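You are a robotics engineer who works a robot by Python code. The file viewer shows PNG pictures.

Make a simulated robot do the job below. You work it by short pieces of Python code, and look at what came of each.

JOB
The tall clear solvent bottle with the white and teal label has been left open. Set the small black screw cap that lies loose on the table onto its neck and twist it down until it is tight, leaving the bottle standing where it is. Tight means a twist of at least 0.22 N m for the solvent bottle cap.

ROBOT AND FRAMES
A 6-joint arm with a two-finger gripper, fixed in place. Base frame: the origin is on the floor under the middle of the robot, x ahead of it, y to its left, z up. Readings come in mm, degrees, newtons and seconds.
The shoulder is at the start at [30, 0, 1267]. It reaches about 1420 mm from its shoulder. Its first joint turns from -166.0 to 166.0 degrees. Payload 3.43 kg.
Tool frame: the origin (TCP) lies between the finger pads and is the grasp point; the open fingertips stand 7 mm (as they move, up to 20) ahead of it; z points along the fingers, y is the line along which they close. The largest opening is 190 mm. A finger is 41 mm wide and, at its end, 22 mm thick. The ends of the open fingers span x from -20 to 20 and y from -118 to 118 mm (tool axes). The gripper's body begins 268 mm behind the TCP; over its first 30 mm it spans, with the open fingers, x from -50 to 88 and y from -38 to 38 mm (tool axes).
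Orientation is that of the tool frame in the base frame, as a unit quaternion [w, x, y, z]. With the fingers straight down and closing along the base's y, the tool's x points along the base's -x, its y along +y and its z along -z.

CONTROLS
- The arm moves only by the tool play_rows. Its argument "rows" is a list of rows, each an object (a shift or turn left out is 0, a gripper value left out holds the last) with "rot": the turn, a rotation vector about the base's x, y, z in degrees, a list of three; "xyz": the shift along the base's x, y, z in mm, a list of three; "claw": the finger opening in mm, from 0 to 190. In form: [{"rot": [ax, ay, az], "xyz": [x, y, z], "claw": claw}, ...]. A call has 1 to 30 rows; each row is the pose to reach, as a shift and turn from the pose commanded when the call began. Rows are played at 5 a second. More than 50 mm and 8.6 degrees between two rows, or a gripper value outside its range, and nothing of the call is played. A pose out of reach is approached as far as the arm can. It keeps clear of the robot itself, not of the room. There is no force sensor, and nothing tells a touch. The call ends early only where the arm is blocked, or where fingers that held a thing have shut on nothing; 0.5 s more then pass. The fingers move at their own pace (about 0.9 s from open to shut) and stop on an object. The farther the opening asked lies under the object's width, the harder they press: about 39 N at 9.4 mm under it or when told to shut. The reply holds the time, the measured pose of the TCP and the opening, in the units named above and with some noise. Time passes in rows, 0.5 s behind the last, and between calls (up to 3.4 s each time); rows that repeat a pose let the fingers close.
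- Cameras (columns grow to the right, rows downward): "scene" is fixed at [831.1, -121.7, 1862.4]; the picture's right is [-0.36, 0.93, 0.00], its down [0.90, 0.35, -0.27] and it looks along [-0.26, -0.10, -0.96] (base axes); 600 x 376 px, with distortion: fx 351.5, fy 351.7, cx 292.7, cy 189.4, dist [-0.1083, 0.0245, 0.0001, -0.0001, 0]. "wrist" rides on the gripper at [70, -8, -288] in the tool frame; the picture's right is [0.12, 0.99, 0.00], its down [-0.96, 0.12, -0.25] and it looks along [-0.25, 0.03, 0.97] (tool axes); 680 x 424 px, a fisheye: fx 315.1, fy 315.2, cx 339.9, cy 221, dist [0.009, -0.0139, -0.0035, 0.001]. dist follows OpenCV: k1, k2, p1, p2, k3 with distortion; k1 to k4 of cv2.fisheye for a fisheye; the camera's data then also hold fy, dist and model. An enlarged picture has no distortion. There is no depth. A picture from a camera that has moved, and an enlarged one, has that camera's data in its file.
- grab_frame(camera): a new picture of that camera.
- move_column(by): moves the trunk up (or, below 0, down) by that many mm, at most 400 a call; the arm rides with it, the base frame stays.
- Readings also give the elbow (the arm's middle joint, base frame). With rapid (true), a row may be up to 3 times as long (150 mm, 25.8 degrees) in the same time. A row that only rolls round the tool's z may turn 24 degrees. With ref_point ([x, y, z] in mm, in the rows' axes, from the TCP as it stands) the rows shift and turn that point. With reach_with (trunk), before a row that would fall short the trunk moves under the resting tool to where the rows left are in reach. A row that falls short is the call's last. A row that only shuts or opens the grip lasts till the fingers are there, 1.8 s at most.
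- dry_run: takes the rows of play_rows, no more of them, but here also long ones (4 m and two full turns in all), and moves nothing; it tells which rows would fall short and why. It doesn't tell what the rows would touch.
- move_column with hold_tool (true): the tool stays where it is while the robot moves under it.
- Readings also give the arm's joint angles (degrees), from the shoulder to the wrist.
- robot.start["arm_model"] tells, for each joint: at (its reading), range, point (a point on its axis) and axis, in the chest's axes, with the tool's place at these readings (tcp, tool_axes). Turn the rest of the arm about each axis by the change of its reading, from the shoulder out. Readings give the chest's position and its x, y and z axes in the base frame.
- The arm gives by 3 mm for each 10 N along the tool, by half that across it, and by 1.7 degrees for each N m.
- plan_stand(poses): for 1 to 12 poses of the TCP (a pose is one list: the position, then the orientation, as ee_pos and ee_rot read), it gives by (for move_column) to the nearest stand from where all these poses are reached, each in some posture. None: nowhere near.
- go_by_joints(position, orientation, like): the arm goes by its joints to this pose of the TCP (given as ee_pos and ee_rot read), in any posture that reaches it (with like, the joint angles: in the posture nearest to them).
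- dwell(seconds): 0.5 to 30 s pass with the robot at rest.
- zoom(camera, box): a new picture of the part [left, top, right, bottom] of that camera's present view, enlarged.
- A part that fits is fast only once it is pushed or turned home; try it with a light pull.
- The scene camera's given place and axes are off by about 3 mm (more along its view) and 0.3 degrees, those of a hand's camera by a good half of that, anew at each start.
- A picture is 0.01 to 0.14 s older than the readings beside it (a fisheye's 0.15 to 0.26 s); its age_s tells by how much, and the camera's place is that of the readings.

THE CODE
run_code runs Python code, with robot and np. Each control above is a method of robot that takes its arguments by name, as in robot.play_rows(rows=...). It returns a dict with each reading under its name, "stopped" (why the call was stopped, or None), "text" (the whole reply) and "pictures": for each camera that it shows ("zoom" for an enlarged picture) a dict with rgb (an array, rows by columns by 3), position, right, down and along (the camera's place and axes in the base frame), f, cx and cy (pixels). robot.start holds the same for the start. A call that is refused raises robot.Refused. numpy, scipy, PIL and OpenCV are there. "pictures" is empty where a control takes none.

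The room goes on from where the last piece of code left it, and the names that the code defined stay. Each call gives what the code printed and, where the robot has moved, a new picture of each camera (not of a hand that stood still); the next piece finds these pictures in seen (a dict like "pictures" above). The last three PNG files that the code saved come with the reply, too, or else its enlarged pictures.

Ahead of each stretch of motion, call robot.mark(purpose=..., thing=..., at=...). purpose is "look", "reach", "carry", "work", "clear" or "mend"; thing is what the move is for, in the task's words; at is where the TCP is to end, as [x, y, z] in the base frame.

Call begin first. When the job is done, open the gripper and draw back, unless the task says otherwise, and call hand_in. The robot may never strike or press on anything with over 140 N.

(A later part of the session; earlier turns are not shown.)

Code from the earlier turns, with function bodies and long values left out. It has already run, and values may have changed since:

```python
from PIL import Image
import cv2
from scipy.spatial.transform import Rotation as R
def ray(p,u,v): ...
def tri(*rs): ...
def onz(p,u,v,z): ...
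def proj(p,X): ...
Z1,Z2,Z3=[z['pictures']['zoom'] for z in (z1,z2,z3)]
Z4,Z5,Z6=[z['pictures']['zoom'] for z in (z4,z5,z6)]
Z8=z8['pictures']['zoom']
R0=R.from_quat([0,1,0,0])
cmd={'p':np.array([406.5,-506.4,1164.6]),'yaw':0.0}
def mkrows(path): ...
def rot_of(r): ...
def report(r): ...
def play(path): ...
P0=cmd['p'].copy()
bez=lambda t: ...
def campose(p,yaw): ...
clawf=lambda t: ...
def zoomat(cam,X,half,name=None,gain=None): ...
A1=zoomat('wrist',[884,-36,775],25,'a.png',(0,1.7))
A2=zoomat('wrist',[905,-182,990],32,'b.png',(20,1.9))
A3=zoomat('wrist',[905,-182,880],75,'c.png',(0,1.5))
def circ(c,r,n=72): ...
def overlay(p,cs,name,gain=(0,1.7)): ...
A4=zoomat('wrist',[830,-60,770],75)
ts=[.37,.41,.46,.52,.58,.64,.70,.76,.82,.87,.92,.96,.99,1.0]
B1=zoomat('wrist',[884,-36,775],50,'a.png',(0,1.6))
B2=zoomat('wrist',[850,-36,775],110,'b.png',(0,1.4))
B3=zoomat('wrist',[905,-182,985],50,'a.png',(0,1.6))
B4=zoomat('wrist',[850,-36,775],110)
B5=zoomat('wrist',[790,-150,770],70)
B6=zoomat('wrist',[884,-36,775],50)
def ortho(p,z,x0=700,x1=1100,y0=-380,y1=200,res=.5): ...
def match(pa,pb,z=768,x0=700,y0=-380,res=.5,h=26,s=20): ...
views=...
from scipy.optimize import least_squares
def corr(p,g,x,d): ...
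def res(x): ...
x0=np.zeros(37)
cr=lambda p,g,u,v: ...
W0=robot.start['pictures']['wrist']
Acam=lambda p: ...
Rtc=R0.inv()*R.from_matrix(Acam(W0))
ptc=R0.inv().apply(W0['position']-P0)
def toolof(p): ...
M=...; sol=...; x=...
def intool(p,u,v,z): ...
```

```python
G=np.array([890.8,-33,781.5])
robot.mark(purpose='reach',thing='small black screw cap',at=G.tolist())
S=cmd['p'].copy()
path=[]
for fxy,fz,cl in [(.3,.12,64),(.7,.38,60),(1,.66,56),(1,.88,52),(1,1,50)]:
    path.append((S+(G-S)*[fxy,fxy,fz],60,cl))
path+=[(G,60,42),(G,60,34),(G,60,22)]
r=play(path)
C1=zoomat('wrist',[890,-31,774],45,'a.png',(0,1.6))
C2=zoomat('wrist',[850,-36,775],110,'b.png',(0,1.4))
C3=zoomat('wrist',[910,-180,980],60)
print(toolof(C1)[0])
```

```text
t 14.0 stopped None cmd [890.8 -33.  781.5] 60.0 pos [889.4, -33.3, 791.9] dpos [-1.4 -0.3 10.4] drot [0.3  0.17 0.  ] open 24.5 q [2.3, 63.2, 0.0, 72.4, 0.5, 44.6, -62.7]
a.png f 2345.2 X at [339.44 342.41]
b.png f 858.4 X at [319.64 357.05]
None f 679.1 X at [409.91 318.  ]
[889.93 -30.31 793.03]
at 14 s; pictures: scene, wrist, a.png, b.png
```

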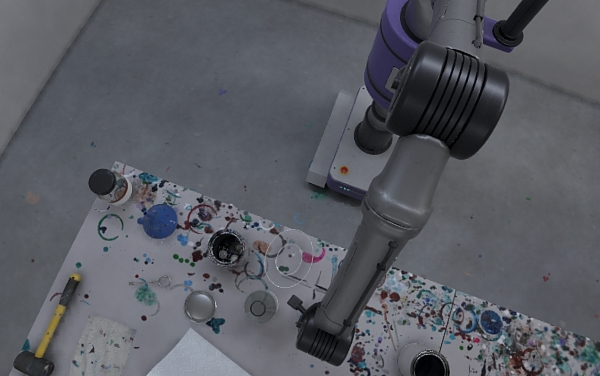

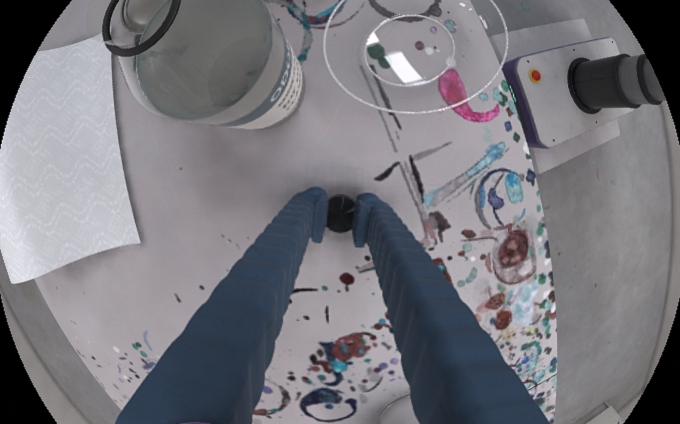

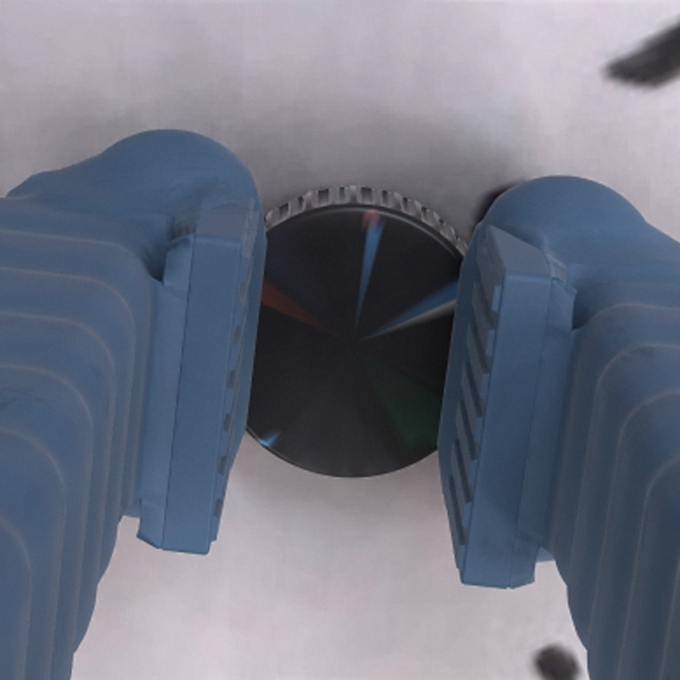

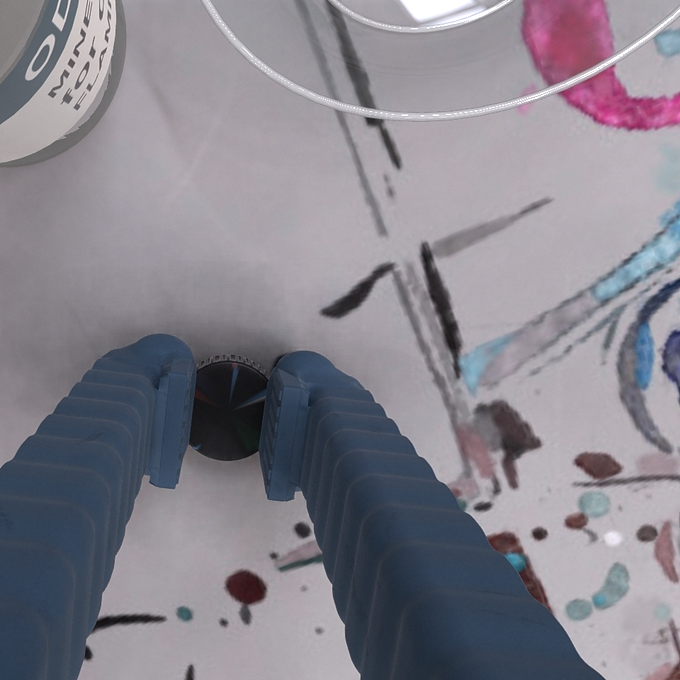

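```python
print(r['text'])
m=match(B4,C2,z=760)
Pa=np.array([onz(B4,*a,760) for a,b in m]);Pb=np.array([onz(C2,*b,760) for a,b in m])
T,inl=cv2.estimateAffinePartial2D(Pb[:,:2].copy(),Pa[:,:2].copy(),ransacReprojThreshold=.5);print(len(m),inl.sum(),T*100)
cc=onz(C1,354,341,774);print('cap now',cc,T@[cc[0],cc[1],1],'before',onz(B1,324,378,774))
print(C1['position'],(toolof(C1)[1]*R0.inv()).as_euler('zyx',degrees=True))
print('cap in tool',intool(C1,354,341,19))
for z in (0,10,20):print(intool(C1,165,129,z),intool(C1,562,176,z),intool(C1,440,450,z),intool(C1,465,255,z),intool(C1,247,425,z),intool(C1,266,230,z))
z=robot.zoom(camera='wrist',box=[300,178,385,255])['pictures']['zoom'];Image.fromarray(np.clip(z['rgb']*2.6,0,255).astype(np.uint8)).save('a.png')
im=Image.fromarray(np.clip(robot.start['pictures']['scene']['rgb'][0:90,135:275]*2.,0,255).astype(np.uint8)).resize((980,630),Image.BICUBIC);im.save('b.png')
a=np.clip(Z8['rgb']*2.6,0,255).astype(np.uint8)
Image.fromarray(np.hstack([a[230:400,0:130],a[290:460,550:680]])).resize((1040,680),Image.BICUBIC).save('c.png')
```

```text
clock: 14.0
ee_pos: [889.4, -33.3, 791.9]
ee_rot: [0.0, -0.5, 0.866, 0.003]
opening: 24.5
joint angles: [2.3, 63.2, 0.0, 72.4, 0.5, 44.6, -62.7]
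elbow: [557.9, -23.6, 1485.1]
joints allow a turn about the tool's z of: [230.0, -110.0]
trunk travel left (down, up): [-244.0, 196.0]
chest position: [-0.4, 0.5, 1265.8]
chest axes: [[1.0, 0.0, 0.0004], [0.0, 1.0, -0.0001], [-0.0004, 0.0001, 1.0]]
25 22 [[  99.34   -0.06  710.2 ]
 [   0.06   99.34 -235.46]]
cap now [888.13 -30.4  774.  ] [889.36 -32.03] before [888.75 -31.69 774.  ]
[ 861.4  -99.2 1080.2] [59.92  0.11  0.41]
cap in tool [ 1.09  1.41 19.  ]
[ 29.35 -25.51   0.  ] [29.39 23.85  0.  ] [-7.35 13.4   0.  ] [18.1  13.24  0.  ] [ -7.   -11.38   0.  ] [ 18.29 -11.77   0.  ]
[ 27.85 -26.11  10.  ] [27.89 24.97 10.  ] [-10.13  14.16  10.  ] [16.21 13.99 10.  ] [ -9.76 -11.48  10.  ] [ 16.4  -11.89  10.  ]
[ 26.35 -26.7   20.  ] [26.4  26.08 20.  ] [-12.9   14.91  20.  ] [14.32 14.74 20.  ] [-12.52 -11.59  20.  ] [ 14.52 -12.01  20.  ]
at 14 s; pictures: a.png, b.png, c.png
```

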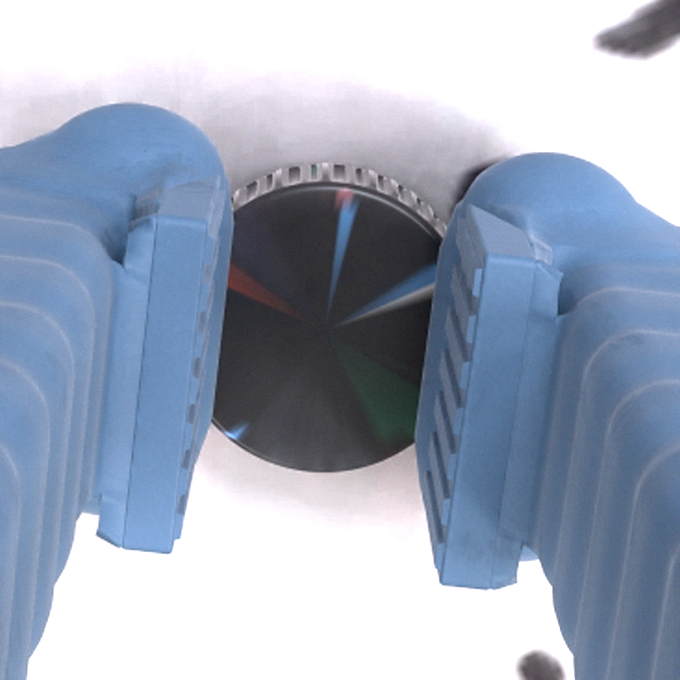

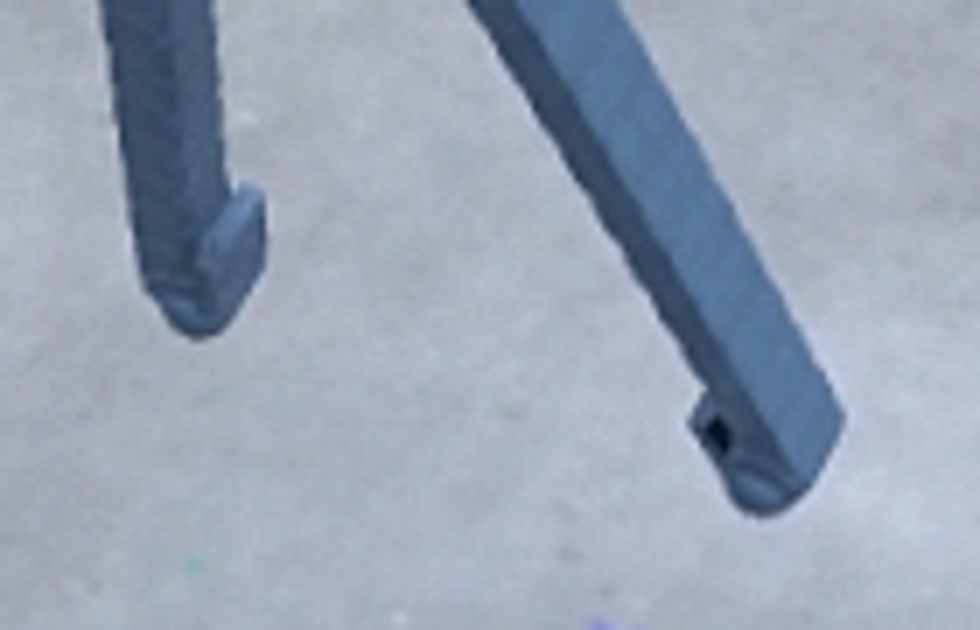

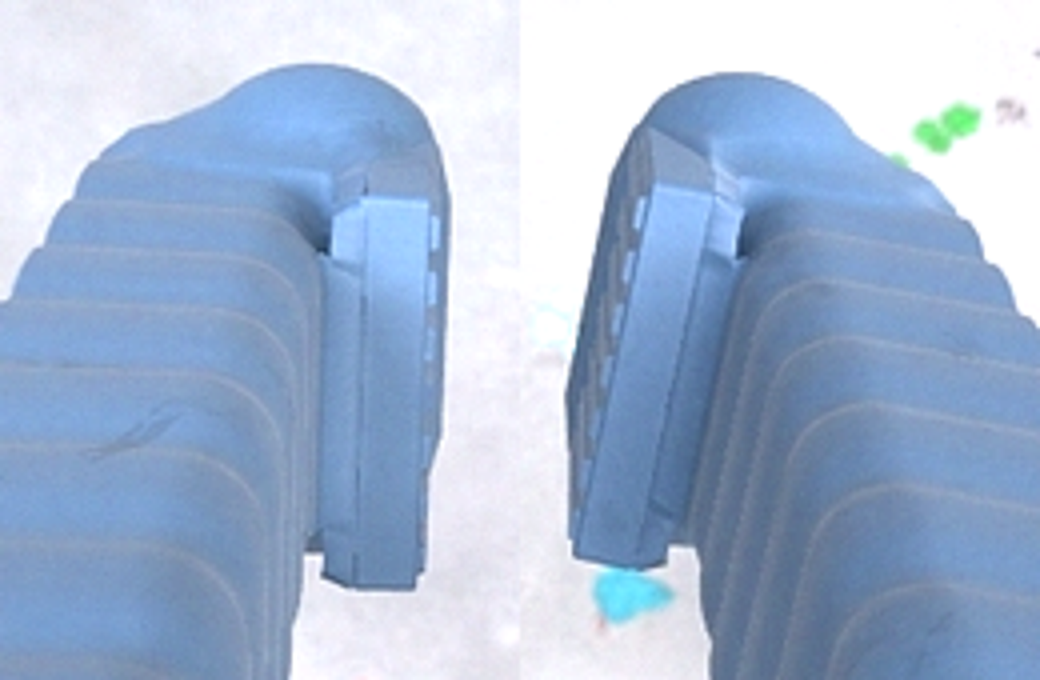

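```python
S0=dict(robot.start['pictures']['scene']);Rs=R.from_rotvec(x[4:7],degrees=True)
S0['position']=S0['position']+x[1:4]
for k in('right','down','along'):S0[k]=Rs.apply(S0[k])
im=np.array(Image.fromarray(np.clip(S0['rgb'][0:90,135:275]*2.,0,255).astype(np.uint8)).resize((1400,900),Image.LANCZOS))
Pt=P0-[2,0,0]
for s in(-1,1):
    for z,col,y0,y1 in((7,(255,0,0),100,118),(-33,(0,200,0),88,106)):
        q=(proj(S0,Pt+R0.apply([[-20,s*y0,z],[20,s*y0,z],[20,s*y1,z],[-20,s*y1,z]]))+.5-[135,0])*10
        cv2.polylines(im,[q.astype(np.int32)],True,col,1)
Image.fromarray(im).save('a.png')
im=np.clip(C1['rgb']*2.2,0,255).astype(np.uint8).copy();t,Rt=toolof(C1)
for s in(-1,1):
    for z,col in((20,(255,0,0)),(0,(255,200,0)),(-20,(0,200,0))):
        q=proj(C1,t+Rt.apply(np.array([[-20.5,s*12.3,z],[20.5,s*12.3,z],[20.5,s*34.3,z],[-20.5,s*34.3,z]])+[2.4,1,0]))
        cv2.polylines(im,[q.astype(np.int32)],True,col,1)
Image.fromarray(im).save('b.png')
am=robot.start['arm_model']
def fk(r):
    q=r['joint angles'];p=np.array(am['tcp']);Rr=R.identity()
    for i in range(6,-1,-1):
        Ri=R.from_rotvec(np.array(am['axis'][i])*(q[i]-am['at'][i]),degrees=True)
        p=Ri.apply(p-am['point'][i])+am['point'][i];Rr=Ri*Rr
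    return p+r['chest position'],Rr.as_euler('zyx',degrees=True)
print(fk(r),fk({'joint angles':[2.4, 59.4, 0.0, 75.1, 0.0, 45.5, -62.4],'chest position':[1.2,.2,1264.4]}),fk({'joint angles':[19.9, 28.5, 0.0, 95.6, 0.0, 56.1, -40.9],'chest position':[1.2,.2,1264.4]}))
```

```text
(array([889.41, -31.35, 793.83]), array([60.05,  0.17,  0.34])) (array([881.97, -35.32, 833.45]), array([60.  , -0.02, -0.02])) (array([ 680.92, -235.02, 1126.91]), array([21.  ,  0.18,  0.06]))
at 14 s; pictures: a.png, b.png
```

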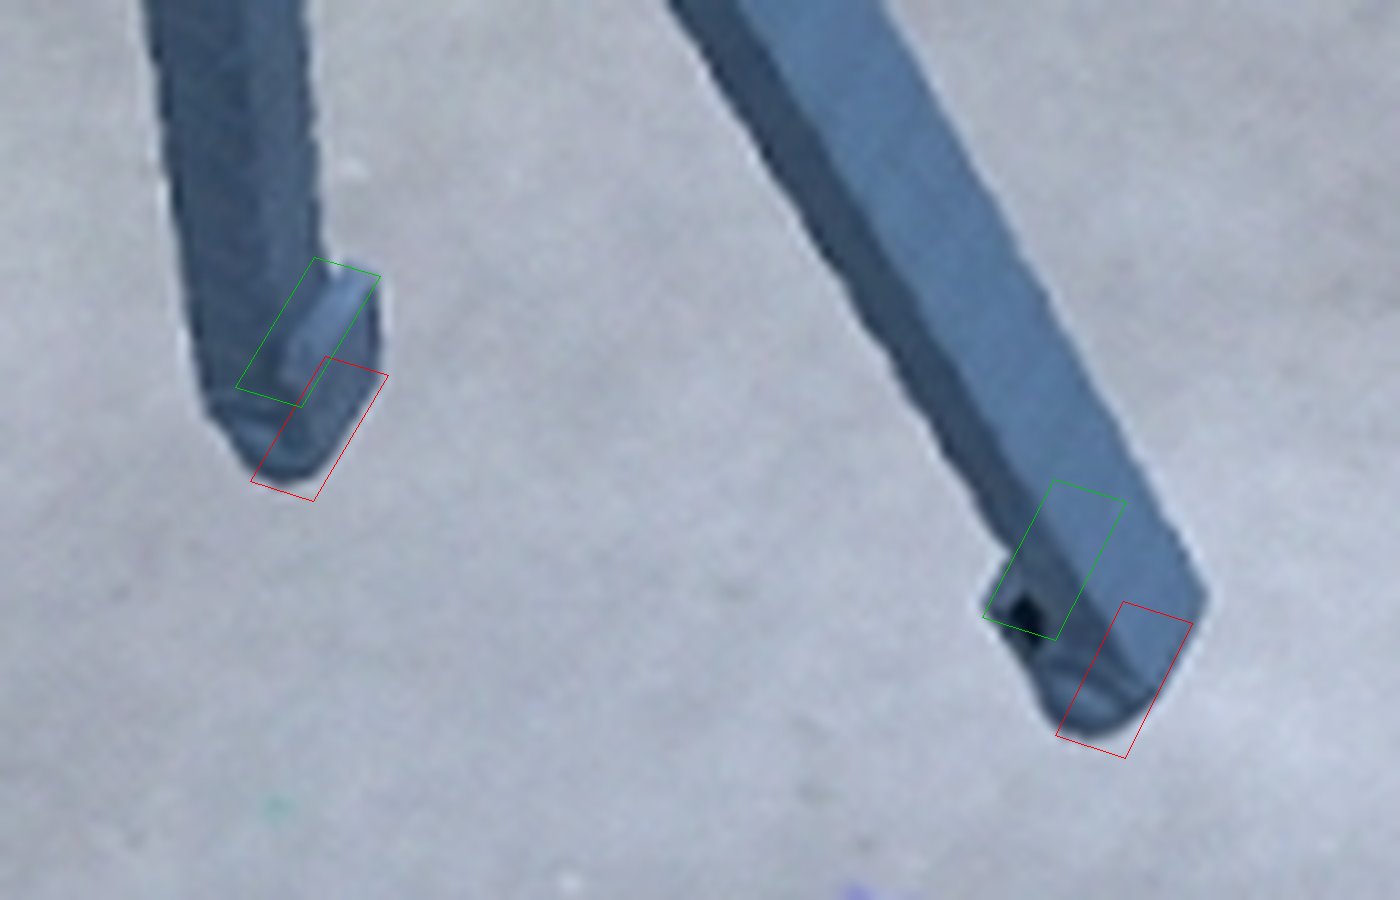

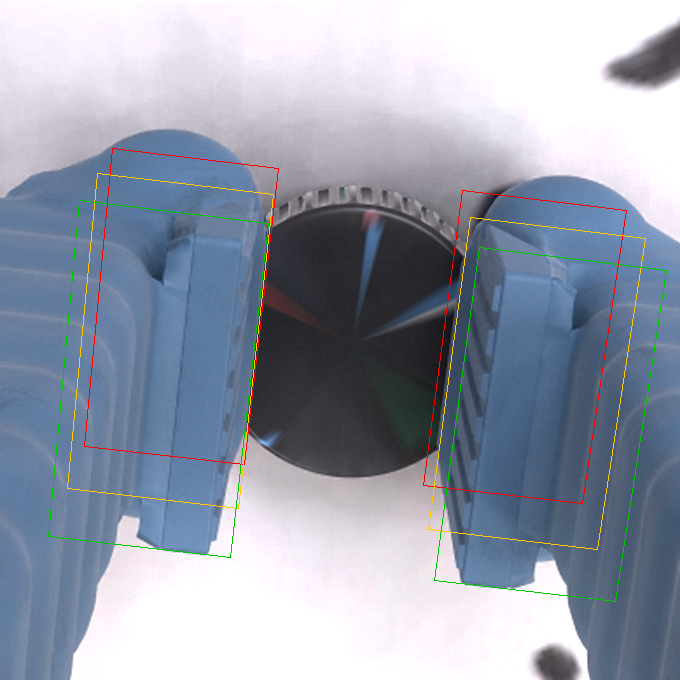

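```python
def fixcam(p,g):
    q=dict(p)
    for k in('right','down','along'):q['position'],q[k]=corr(p,g,x,np.array(p[k]))
    return q
def fingermask(p):
    a=cv2.GaussianBlur(p['rgb'],(0,0),2).astype(float)
    m=((a[...,2]>1.45*a[...,0])&(a[...,1]>1.15*a[...,0])).astype(np.uint8)
    m=cv2.morphologyEx(m,cv2.MORPH_OPEN,np.ones((15,15),np.uint8))
    return cv2.dilate(m,np.ones((9,9),np.uint8))
_oc={}
def ortho2(p,z=760,x0=700,x1=1150,y0=-420,y1=240,res=.5):
    xs=np.arange(x0,x1,res);ys=np.arange(y0,y1,res)
    X,Y=np.meshgrid(xs,ys,indexing='ij')
    uv=proj(p,np.stack([X.ravel(),Y.ravel(),np.full(X.size,z)],1)).reshape(X.shape+(2,)).astype(np.float32)
    im=cv2.remap(p['rgb'],uv[...,0],uv[...,1],cv2.INTER_LINEAR)
    ok=cv2.remap(((1-fingermask(p))*(p['rgb'].max(2)>0)).astype(np.uint8),uv[...,0],uv[...,1],cv2.INTER_NEAREST)>0
    return cv2.GaussianBlur(cv2.cvtColor(im,cv2.COLOR_RGB2GRAY).astype(np.float32),(0,0),1.5),ok
def match2(ref,pb,ob=None,z=760,x0=700,y0=-420,res=.5,h=20,s=14):
    a,oa=ref;b,ob=ob or ortho2(pb)
    m=cv2.erode((oa&ob).astype(np.uint8),np.ones((2*h+7,)*2,np.uint8),borderValue=0)
    e=h+s+1;m[:e]=0;m[-e:]=0;m[:,:e]=0;m[:,-e:]=0
    pts=cv2.goodFeaturesToTrack(a,200,.01,20,mask=m,blockSize=9)
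    out=[]
    if pts is None:return out
    for j,i in pts[:,0].astype(int):
        c=cv2.matchTemplate(b[i-h-s:i+h+s+1,j-h-s:j+h+s+1],a[i-h:i+h+1,j-h:j+h+1],cv2.TM_CCOEFF_NORMED)
        k,l=np.unravel_index(c.argmax(),c.shape)
        if c.max()<.95 or min(k,l)==0 or max(k,l)==2*s:continue
        dk=.5*(c[k-1,l]-c[k+1,l])/(c[k-1,l]-2*c[k,l]+c[k+1,l]);dl=.5*(c[k,l-1]-c[k,l+1])/(c[k,l-1]-2*c[k,l]+c[k,l+1])
        Xa=np.array([x0+i*res,y0+j*res,z]);Xb=Xa+[(k+dk-s)*res,(l+dl-s)*res,0]
        d=Xb-pb['position'];out.append((Xa,d/np.linalg.norm(d)))
    return out
REF=[ortho2(fixcam(p,g)) for p,g in((Z1,'S'),(A4,1),(B4,3),(A3,1))]
def wide():
    return [robot.zoom(camera='wrist',box=b)['pictures']['zoom'] for b in([150,20,350,220],[330,20,530,220],[150,210,350,410],[330,210,530,410])]
def locate(ps,refs=None):
    mm=[]
    for p in ps:
        o=ortho2(p)
        for ref in (refs or REF):mm+=match2(ref,p,o)
    X=np.array([a for a,b in mm]);D=np.array([b for a,b in mm]);c0=ps[0]['position']
    def f(y,k=slice(None)):
        d=R.from_rotvec(y[3:],degrees=True).apply(D[k]);c=c0+y[:3]
        return np.r_[((c+d*((760-c[2])/d[:,2:]))-X[k])[:,:2].ravel()/.25,y[:3]/3,y[3:]/.3]
    s=least_squares(f,np.zeros(6),loss='cauchy')
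    k=np.linalg.norm(s.fun[:-6].reshape(-1,2),axis=1)<2.2
    s=least_squares(f,s.x,args=(k,));y=s.x
    def fix(p):
        q=dict(p);q['position']=p['position']+y[:3]
        for kk in('right','down','along'):q[kk]=R.from_rotvec(y[3:],degrees=True).apply(p[kk])
        return q
    t,Rt=toolof(fix(ps[0]))
    print('locate n',k.sum(),'/',len(k),'corr',y,'sd',np.sqrt(np.diag(np.linalg.inv(s.jac.T@s.jac)))*np.std(s.fun),'\n  tool',t,'minus cmd',t-cmd['p'],'ypr',(Rt*R0.inv()).as_euler('zyx',degrees=True))
    return fix
_=locate([A4,A3]);fB=locate([B4,B5])
Cw=wide();fC=locate(Cw+[C2])
REF+=[ortho2(fC(p)) for p in Cw[1:]]
cB=onz(fB(B1),324,378,773.7);print(cB,onz(fC(C1),354,341,773.7))
overlay(fB(B1),[(cB,18.7),(cB-[0,0,13.7],18.7)],'a.png')
cC=onz(fC(C1),354,341,773.7)
overlay(fC(C1),[(cC,18.7),(cC-[0,0,13.7],18.7)],'b.png')
```

```text
locate n 564 / 593 corr [ 1.16  0.3  -1.51 -0.    0.04 -0.09] sd [0.07 0.07 0.06 0.01 0.01 0.  ] 
  tool [ 683.73 -235.24 1124.06] minus cmd [-207.07 -202.24  342.56] ypr [20.92  0.18  0.11]
locate n 235 / 272 corr [ 0.66  1.38 -0.08 -0.06  0.   -0.04] sd [0.13 0.14 0.05 0.02 0.02 0.01] 
  tool [883.71 -33.38 830.11] minus cmd [-7.09 -0.38 48.61] ypr [59.9   0.08  0.03]
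locate n 381 / 423 corr [ 1.63  0.46 -2.14 -0.11 -0.08 -0.04] sd [0.05 0.04 0.03 0.01 0.01 0.  ] 
  tool [891.98 -30.43 790.8 ] minus cmd [1.18 2.57 9.3 ] ypr [59.89  0.04  0.3 ]
[889.47 -30.68 773.7 ] [890.04 -30.99 773.7 ]
at 14 s; pictures: a.png, b.png
```

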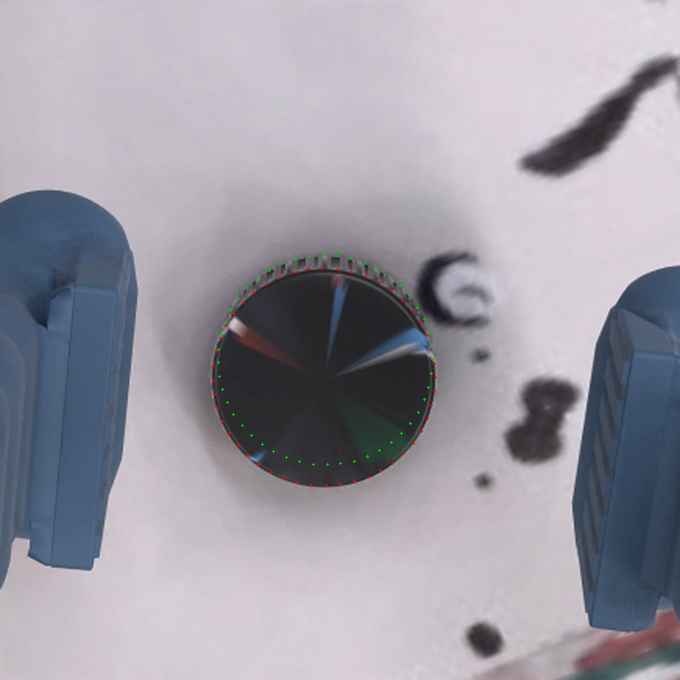

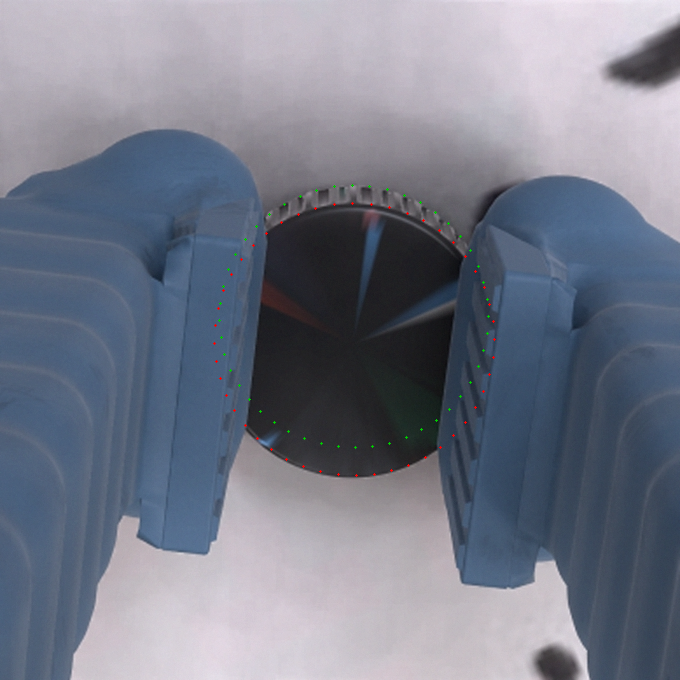

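```python
G=np.array([890.3,-33,781.0])
robot.mark(purpose='mend',thing='small black screw cap',at=G.tolist())
r=play([(G+[0,0,dz],60,cl) for dz,cl in [(8,None),(13,40),(14,52),(12,52),(7,52),(2.5,52),(0,52)]])
Dw=wide();fD=locate(Dw)
D1=zoomat('wrist',[890,-31,774],50,'a.png',(0,1.6))
```

```text
t 15.8 stopped None cmd [890.3 -33.  781. ] 60.0 pos [889.9, -33.0, 780.9] dpos [-0.4  0.  -0.1] drot [0.14 0.21 0.  ] open 51.9 q [2.2, 63.6, 0.0, 72.7, 0.1, 43.7, -62.3]
locate n 467 / 514 corr [ 1.37  0.02  0.45 -0.09  0.02 -0.11] sd [0.03 0.03 0.02 0.01 0.01 0.  ] 
  tool [891.81 -30.31 781.76] minus cmd [1.51 2.69 0.76] ypr [59.88  0.1   0.06]
a.png f 2105.2 X at [341.34 342.57]
at 16 s; pictures: scene, wrist, a.png
```

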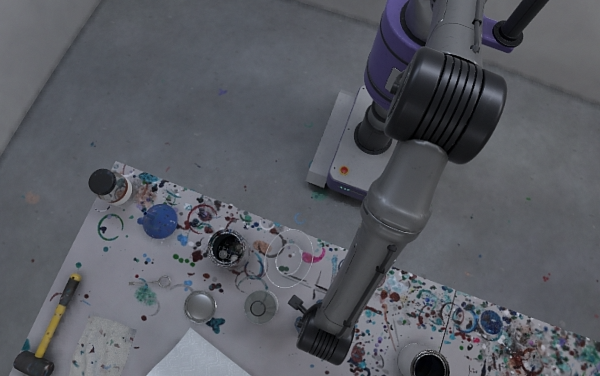

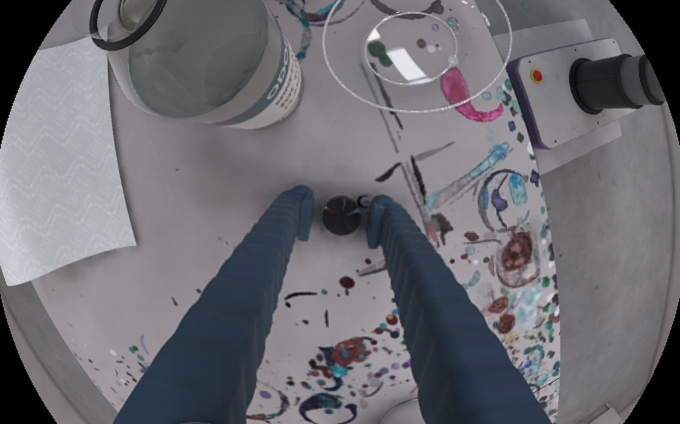

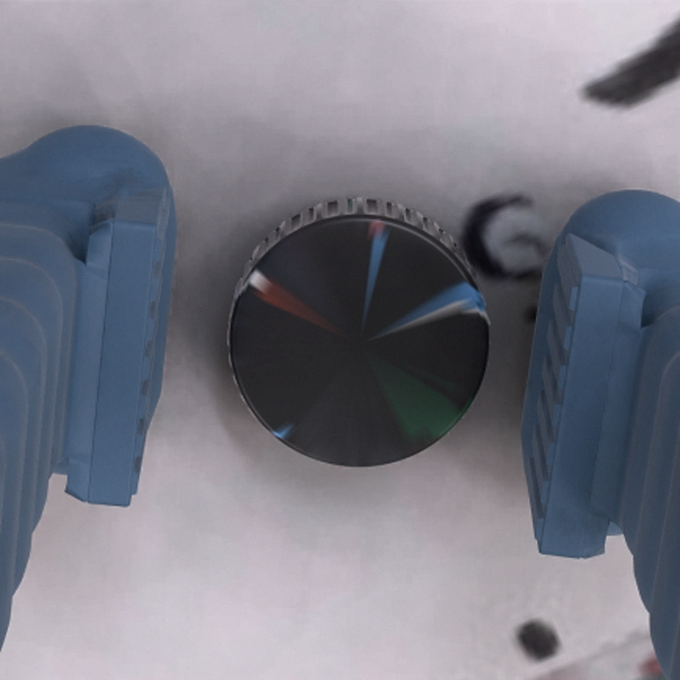

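```python
G=np.array([890.3,-33,777.0])
robot.mark(purpose='mend',thing='small black screw cap',at=G.tolist())
r=play([(G+[0,0,dz],60,cl) for dz,cl in [(2,48),(0,44)]])
Dw=wide();fD=locate(Dw)
D2=zoomat('wrist',[890,-31,774],50,'a.png',(0,1.6))
```

```text
t 16.5 stopped None cmd [890.3 -33.  777. ] 60.0 pos [889.4, -32.7, 780.0] dpos [-0.9  0.3  3. ] drot [-0.06  0.1   0.  ] open 44.0 q [2.2, 63.8, 0.0, 72.7, 0.0, 43.5, -62.1]
locate n 455 / 502 corr [ 0.93  0.95 -0.27  0.05  0.08 -0.11] sd [0.03 0.03 0.02 0.01 0.   0.  ] 
  tool [892.32 -30.75 778.8 ] minus cmd [2.02 2.25 1.8 ] ypr [59.85  0.02 -0.02]
a.png f 2108.1 X at [341.42 343.14]
at 17 s; pictures: scene, wrist, a.png
```

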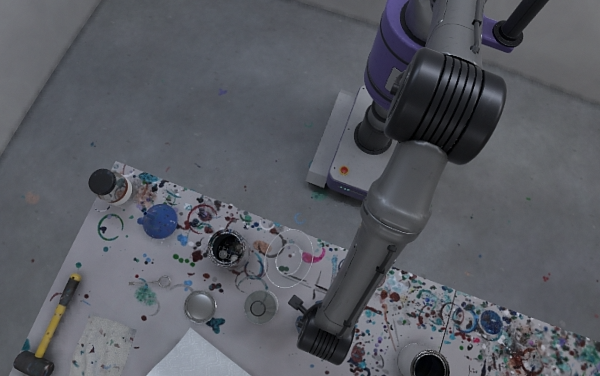

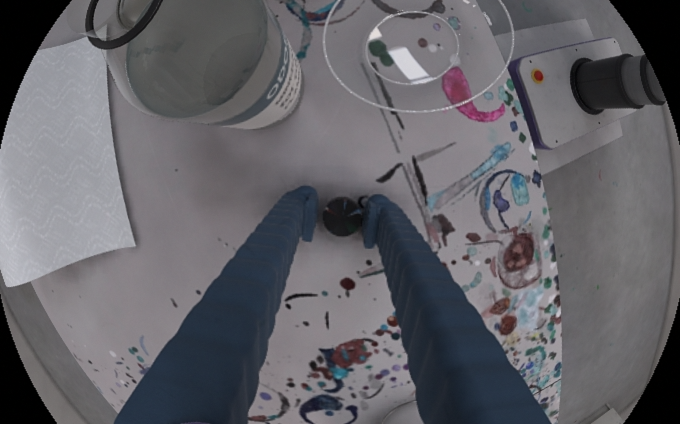

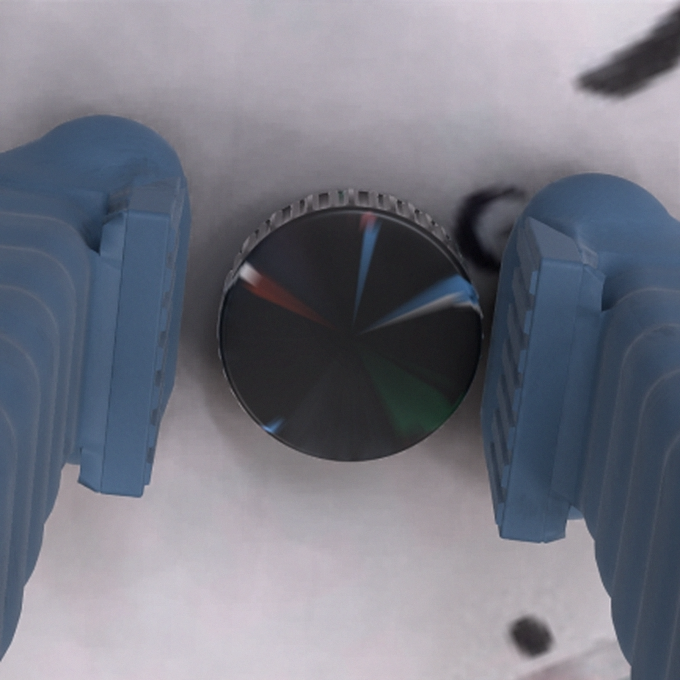

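```python
G=np.array([889.2,-32.4,776.7])
robot.mark(purpose='reach',thing='small black screw cap',at=G.tolist())
r=play([(G,60,37),(G,60,31)])
Dw=wide();fD=locate(Dw)
D3=zoomat('wrist',[890,-31,774],50,'a.png',(0,1.6))
```

```text
t 17.2 stopped None cmd [889.2 -32.4 776.7] 60.0 pos [888.7, -31.6, 781.1] dpos [-0.5  0.8  4.4] drot [ 0.11 -0.2  -0.16] open 37.1 q [2.1, 63.6, 0.0, 73.2, 0.0, 43.0, -62.1]
locate n 455 / 497 corr [ 2.11  0.4  -1.17 -0.11 -0.04 -0.03] sd [0.03 0.03 0.02 0.01 0.   0.  ] 
  tool [891.58 -30.06 778.95] minus cmd [2.38 2.34 2.25] ypr [59.84 -0.23 -0.08]
a.png f 2108.1 X at [341.39 341.55]
at 17 s; pictures: scene, wrist, a.png
```

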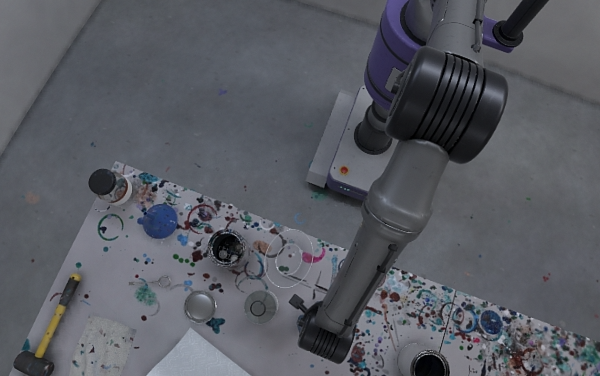

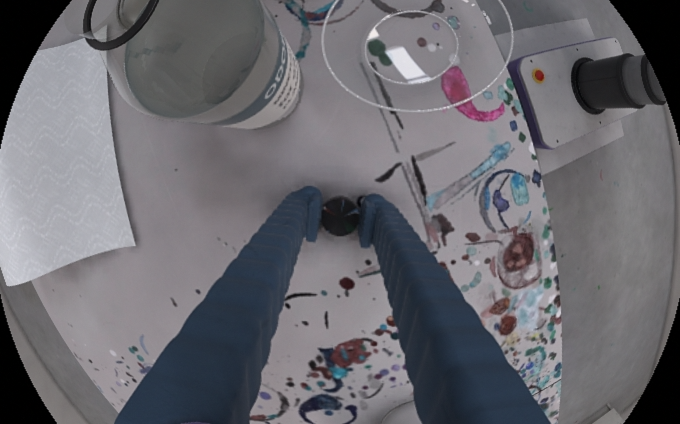

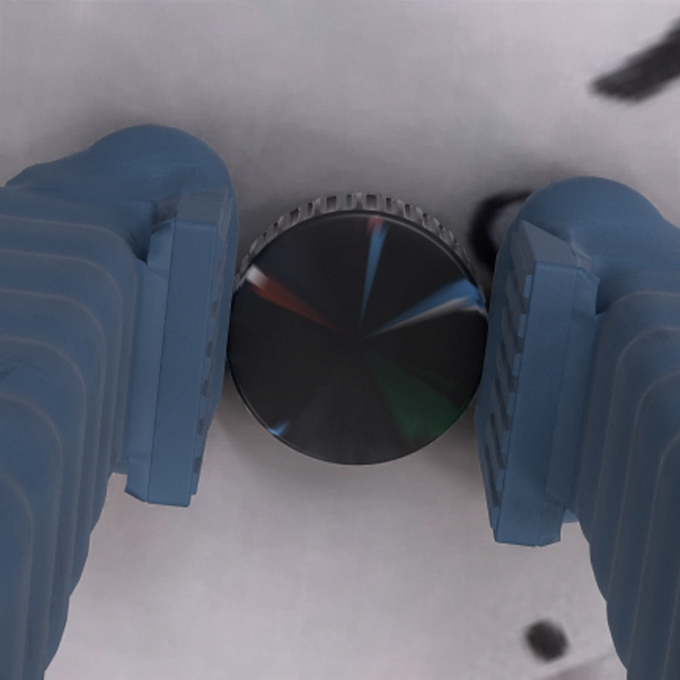

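```python
robot.mark(purpose='carry',thing='small black screw cap',at=[910,-182,1005])
r=play([(G+[0,0,dz],60,31) for dz in (1,4,9,15,20)])
Ew=wide();fE=locate(Ew)
def handzoom(name=None,gain=1.7,box=[292,165,392,265]):
    z=robot.zoom(camera='wrist',box=box)['pictures']['zoom']
    if name:Image.fromarray(np.clip(z['rgb']*gain,0,255).astype(np.uint8)).save(name)
    return z
E1=handzoom('a.png')
capT=intool(D3,358.5,337.5,5.2);print(capT)
t,Rt=toolof(E1);c=t+Rt.apply(capT)
overlay(E1,[(c,18.7),(c-[0,0,13.7],18.7)],'b.png')
```

```text
t 18.6 stopped None cmd [889.2 -32.4 796.7] 60.0 pos [886.7, -32.6, 797.5] dpos [-2.5 -0.2  0.8] drot [-0.04 -0.16  0.  ] open 37.1 q [2.1, 62.1, 0.0, 73.9, -0.1, 43.8, -62.0]
locate n 479 / 528 corr [ 1.27  0.33 -1.89 -0.12 -0.14 -0.22] sd [0.03 0.04 0.02 0.01 0.01 0.  ] 
  tool [889.53 -30.52 796.04] minus cmd [ 0.33  1.88 -0.66] ypr [59.83 -0.25 -0.08]
[1.77 1.13 5.2 ]
at 19 s; pictures: scene, wrist, a.png, b.png
```

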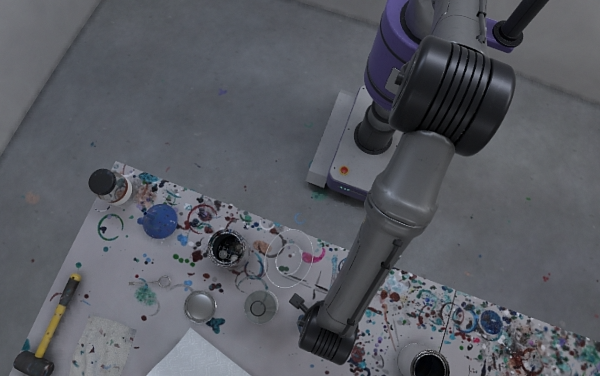

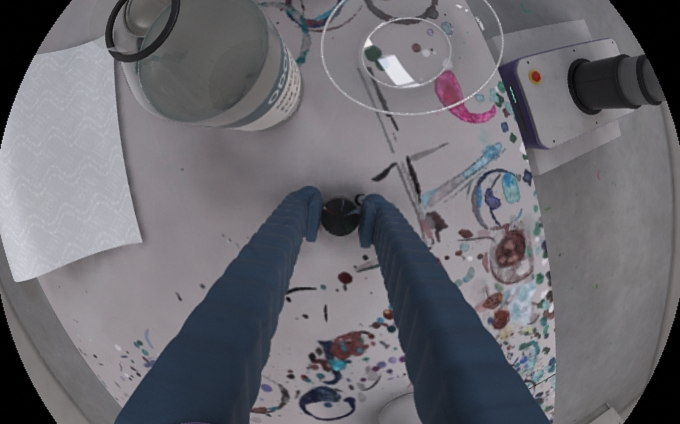

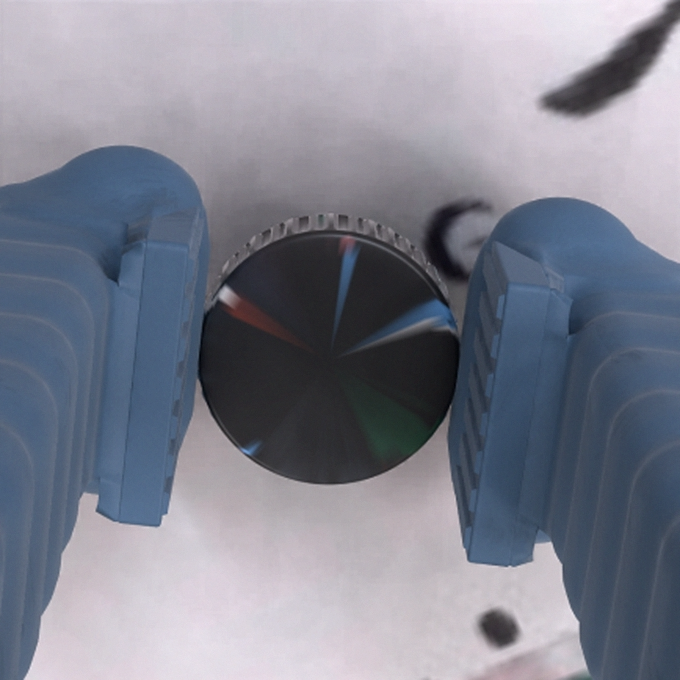

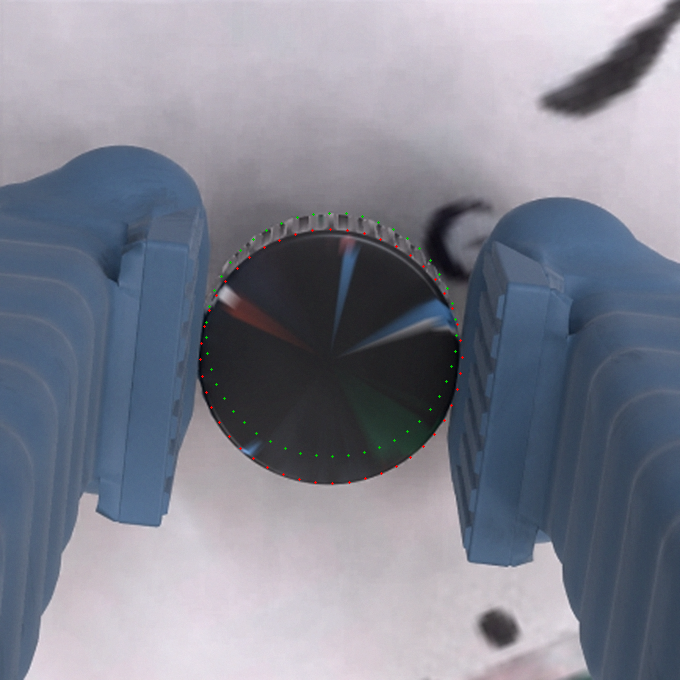

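```python
fA=locate([A4,A3])
def ringpts(p,c,thr):
    g=cv2.GaussianBlur(cv2.cvtColor(p['rgb'],cv2.COLOR_RGB2GRAY).astype(np.float32),(0,0),1)
    out=[]
    for a in np.linspace(0,2*np.pi,90,endpoint=False):
        rs=np.arange(16.5,23,.05)
        uv=proj(p,np.array(c)+np.outer(rs,[np.cos(a),np.sin(a),0])).astype(np.float32)
        v=cv2.remap(g,uv[None,:,0],uv[None,:,1],cv2.INTER_LINEAR)[0]
        d=v[4:]-v[:-4];k=d.argmax()
        if d[k]>thr:out.append(ray(p,*uv[k+2])[1])
    return p['position'],np.array(out)
rv=[(fA(A2),(359,313)),(fB(B3),(415,423)),(fixcam(Z6,'S'),(289,192.5))]
N,e=tri(*[ray(p,*uv) for p,uv in rv]);print(N,e)
RP=[ringpts(p,onz(p,*uv,N[2]),1.5) for p,uv in rv]
def rres(y):
    o=[]
    for c,d in RP:
        zs=np.linspace(y[2]-y[4],y[2],9)
        dist=np.array([np.linalg.norm((c+d*((z-c[2])/d[:,2:]))[:,:2]-y[:2],axis=1) for z in zs]).min(0)
        o.append(dist-y[3])
    return np.concatenate(o)/.1
s=least_squares(rres,[*N[:2],N[2]+1,18.8,2],loss='cauchy');print(s.x,np.median(abs(s.fun)))
N=s.x[:3].copy();RR,RH=s.x[3:]
overlay(fB(B3),[(N,RR),(N+[0,0,13],16.3),(N-[0,0,RH],RR)],'a.png',(20,1.9))
overlay(fA(A2),[(N,RR),(N+[0,0,13],16.3)],'b.png',(60,2.5))
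overlay(fA(A3),[(N,RR),([N[0],N[1],760],43),([N[0],N[1],930],43)],'c.png',(0,1.5))
```

```text
locate n 616 / 649 corr [ 1.18  0.34 -1.46 -0.    0.05 -0.1 ] sd [0.07 0.07 0.06 0.01 0.01 0.  ] 
  tool [ 683.74 -235.22 1124.1 ] minus cmd [-205.46 -202.82  327.4 ] ypr [20.92  0.18  0.11]
[ 909.66 -179.6   980.23] [0.28, 0.59, 0.82]
[ 909.97 -179.52  979.58   19.06    0.65] 1.302055535065385
at 19 s; pictures: a.png, b.png, c.png
```

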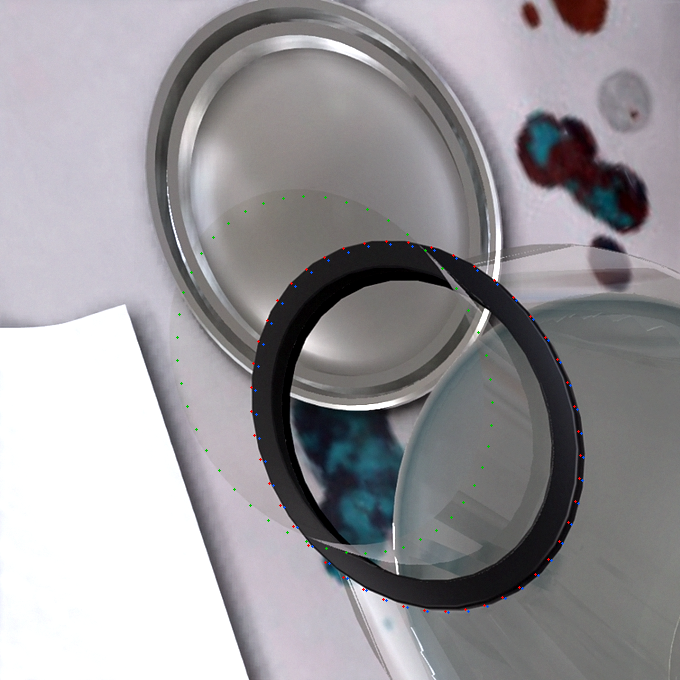

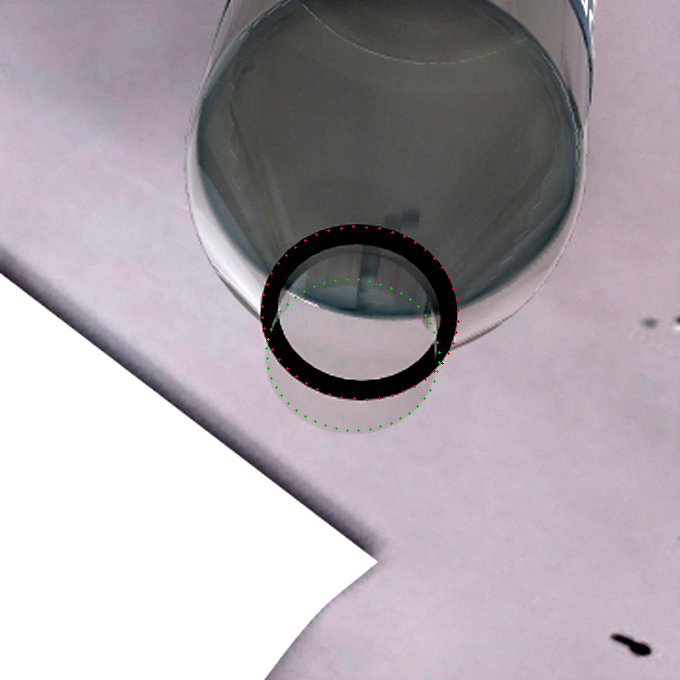

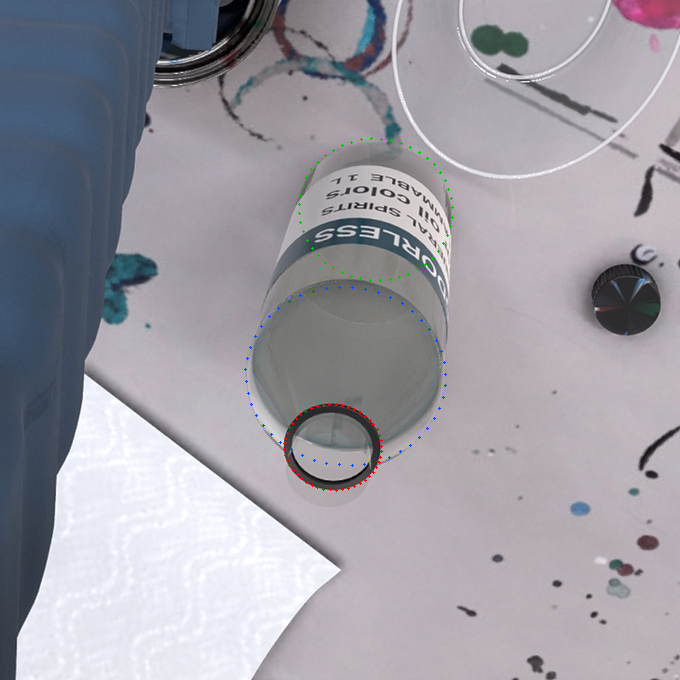

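```python
H=np.array([911,-180.8,1021.])
robot.mark(purpose='carry',thing='small black screw cap',at=[911,-180.8,1003])
Q0=cmd['p'].copy();Q1=Q0+[0,0,200];Q2=H+[0,0,100]
cb=lambda t:(1-t)**3*Q0+3*(1-t)**2*t*Q1+3*(1-t)*t*t*Q2+t**3*H
u=np.linspace(0,1,19)[1:];ts=.35*u+.65*(3*u*u-2*u**3)
path=[(cb(t),60+95*t,None) for t in ts]
print(robot.dry_run(rows=mkrows(path))['text'])
r=play(path);print(r['text'])
Fw=wide();fF=locate(Fw)
F1=handzoom('a.png')
capT=np.array([1.7,.95,5.2])
t,Rt=toolof(fF(F1));c=t+Rt.apply(capT);print('cap',c,'neck',N)
overlay(fF(F1),[(c,18.7),(N,RR),(N+[0,0,13.5],16.3)],'b.png')
```

```text
every row is in reach
t 22.7 stopped None cmd [ 911.  -180.8 1021. ] 155.0 pos [910.9, -179.0, 1020.5] dpos [-0.1  1.8 -0.5] drot [0.14 0.09 0.04] open 37.1 q [11.6, 53.7, 0.0, 59.7, 0.1, 66.6, -166.7]
clock: 22.7
ee_pos: [910.9, -179.0, 1020.5]
ee_rot: [-0.001, 0.976, -0.216, -0.001]
opening: 37.1
joint angles: [11.6, 53.7, 0.0, 59.7, 0.1, 66.6, -166.7]
elbow: [505.4, -100.5, 1565.1]
joints allow a turn about the tool's z of: [340.0, 0.0]
trunk travel left (down, up): [-244.0, 196.0]
chest position: [1.9, 0.0, 1265.2]
chest axes: [[1.0, 0.0, -0.0011], [0.0, 1.0, 0.0001], [0.0011, -0.0001, 1.0]]
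locate n 346 / 390 corr [-1.73  0.19 -1.36 -0.03 -0.01 -0.33] sd [0.11 0.08 0.04 0.01 0.01 0.  ] 
  tool [ 907.6  -179.2  1019.76] minus cmd [-3.4   1.6  -1.24] ypr [154.78   0.01   0.03]
cap [ 908.74 -180.78 1014.56] neck [ 909.97 -179.52  979.58]
at 23 s; pictures: scene, wrist, a.png, b.png
```

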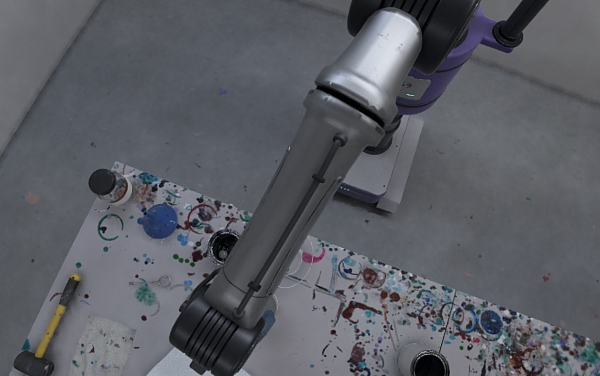

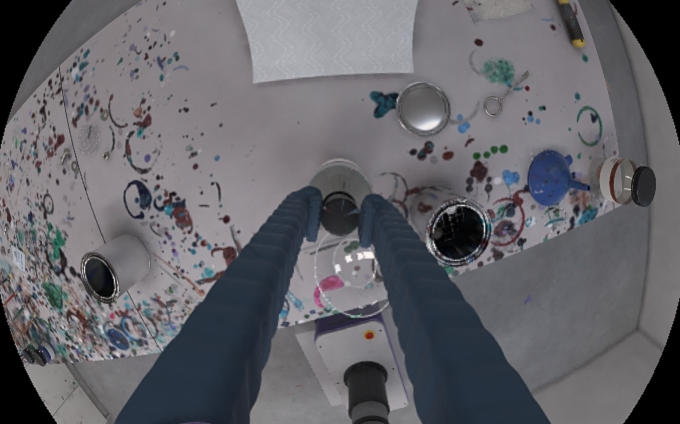

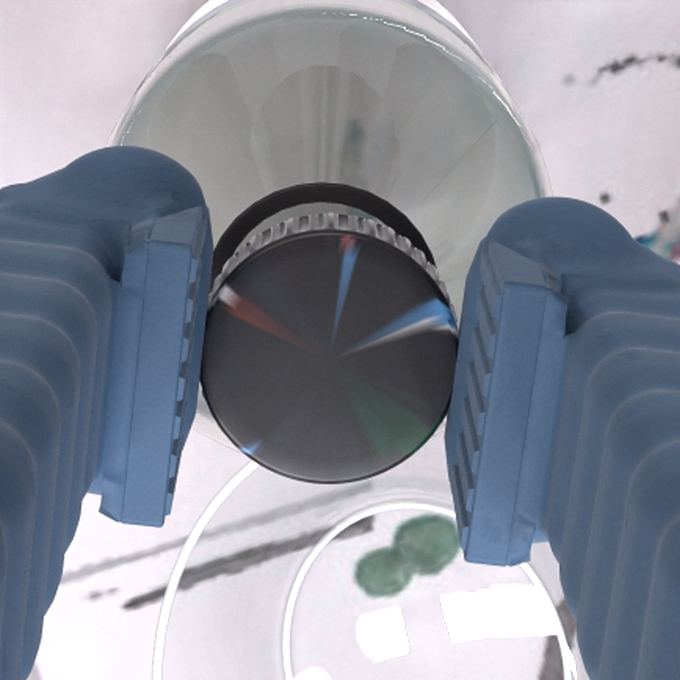

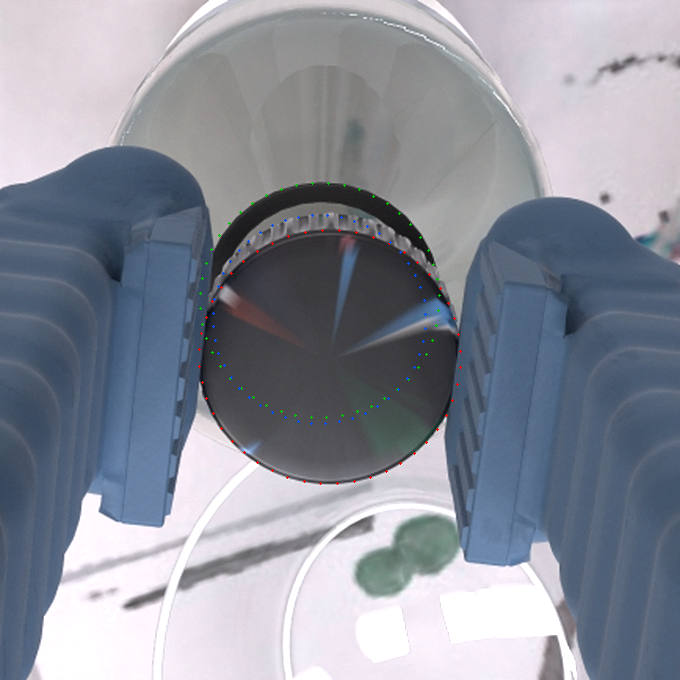

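```python
T0=np.array([912.0,-179.6,1004.5])
robot.mark(purpose='carry',thing='small black screw cap',at=T0.tolist())
r=play([([T0[0],T0[1],z],155,None) for z in (1019.5,1017,1014,1011,1008.5,1006.2,1004.5)])
def status(name='a.png'):
    w=wide();f=locate(w);h=handzoom()
    t,Rt=toolof(f(h));c=t+Rt.apply(capT);print('cap top if not slipped',c,'neck',N)
    overlay(f(h),[(c,18.7),(N,RR),([N[0],N[1],760],43)],name)
    return w,f,h
s1=status()
```

```text
t 24.5 stopped None cmd [ 912.  -179.6 1004.5] 155.0 pos [911.9, -178.7, 1004.8] dpos [-0.1  0.9  0.3] drot [ 0.09 -0.14 -0.07] open 37.1 q [11.6, 54.1, 0.0, 60.8, 0.1, 64.9, -166.6]
locate n 351 / 388 corr [-1.15  0.55 -1.76 -0.1  -0.15 -0.13] sd [0.11 0.08 0.04 0.01 0.01 0.  ] 
  tool [ 907.76 -177.94 1005.45] minus cmd [-4.24  1.66  0.95] ypr [154.89  -0.18   0.06]
cap top if not slipped [ 908.92 -179.51 1000.25] neck [ 909.97 -179.52  979.58]
at 25 s; pictures: scene, wrist, a.png
```

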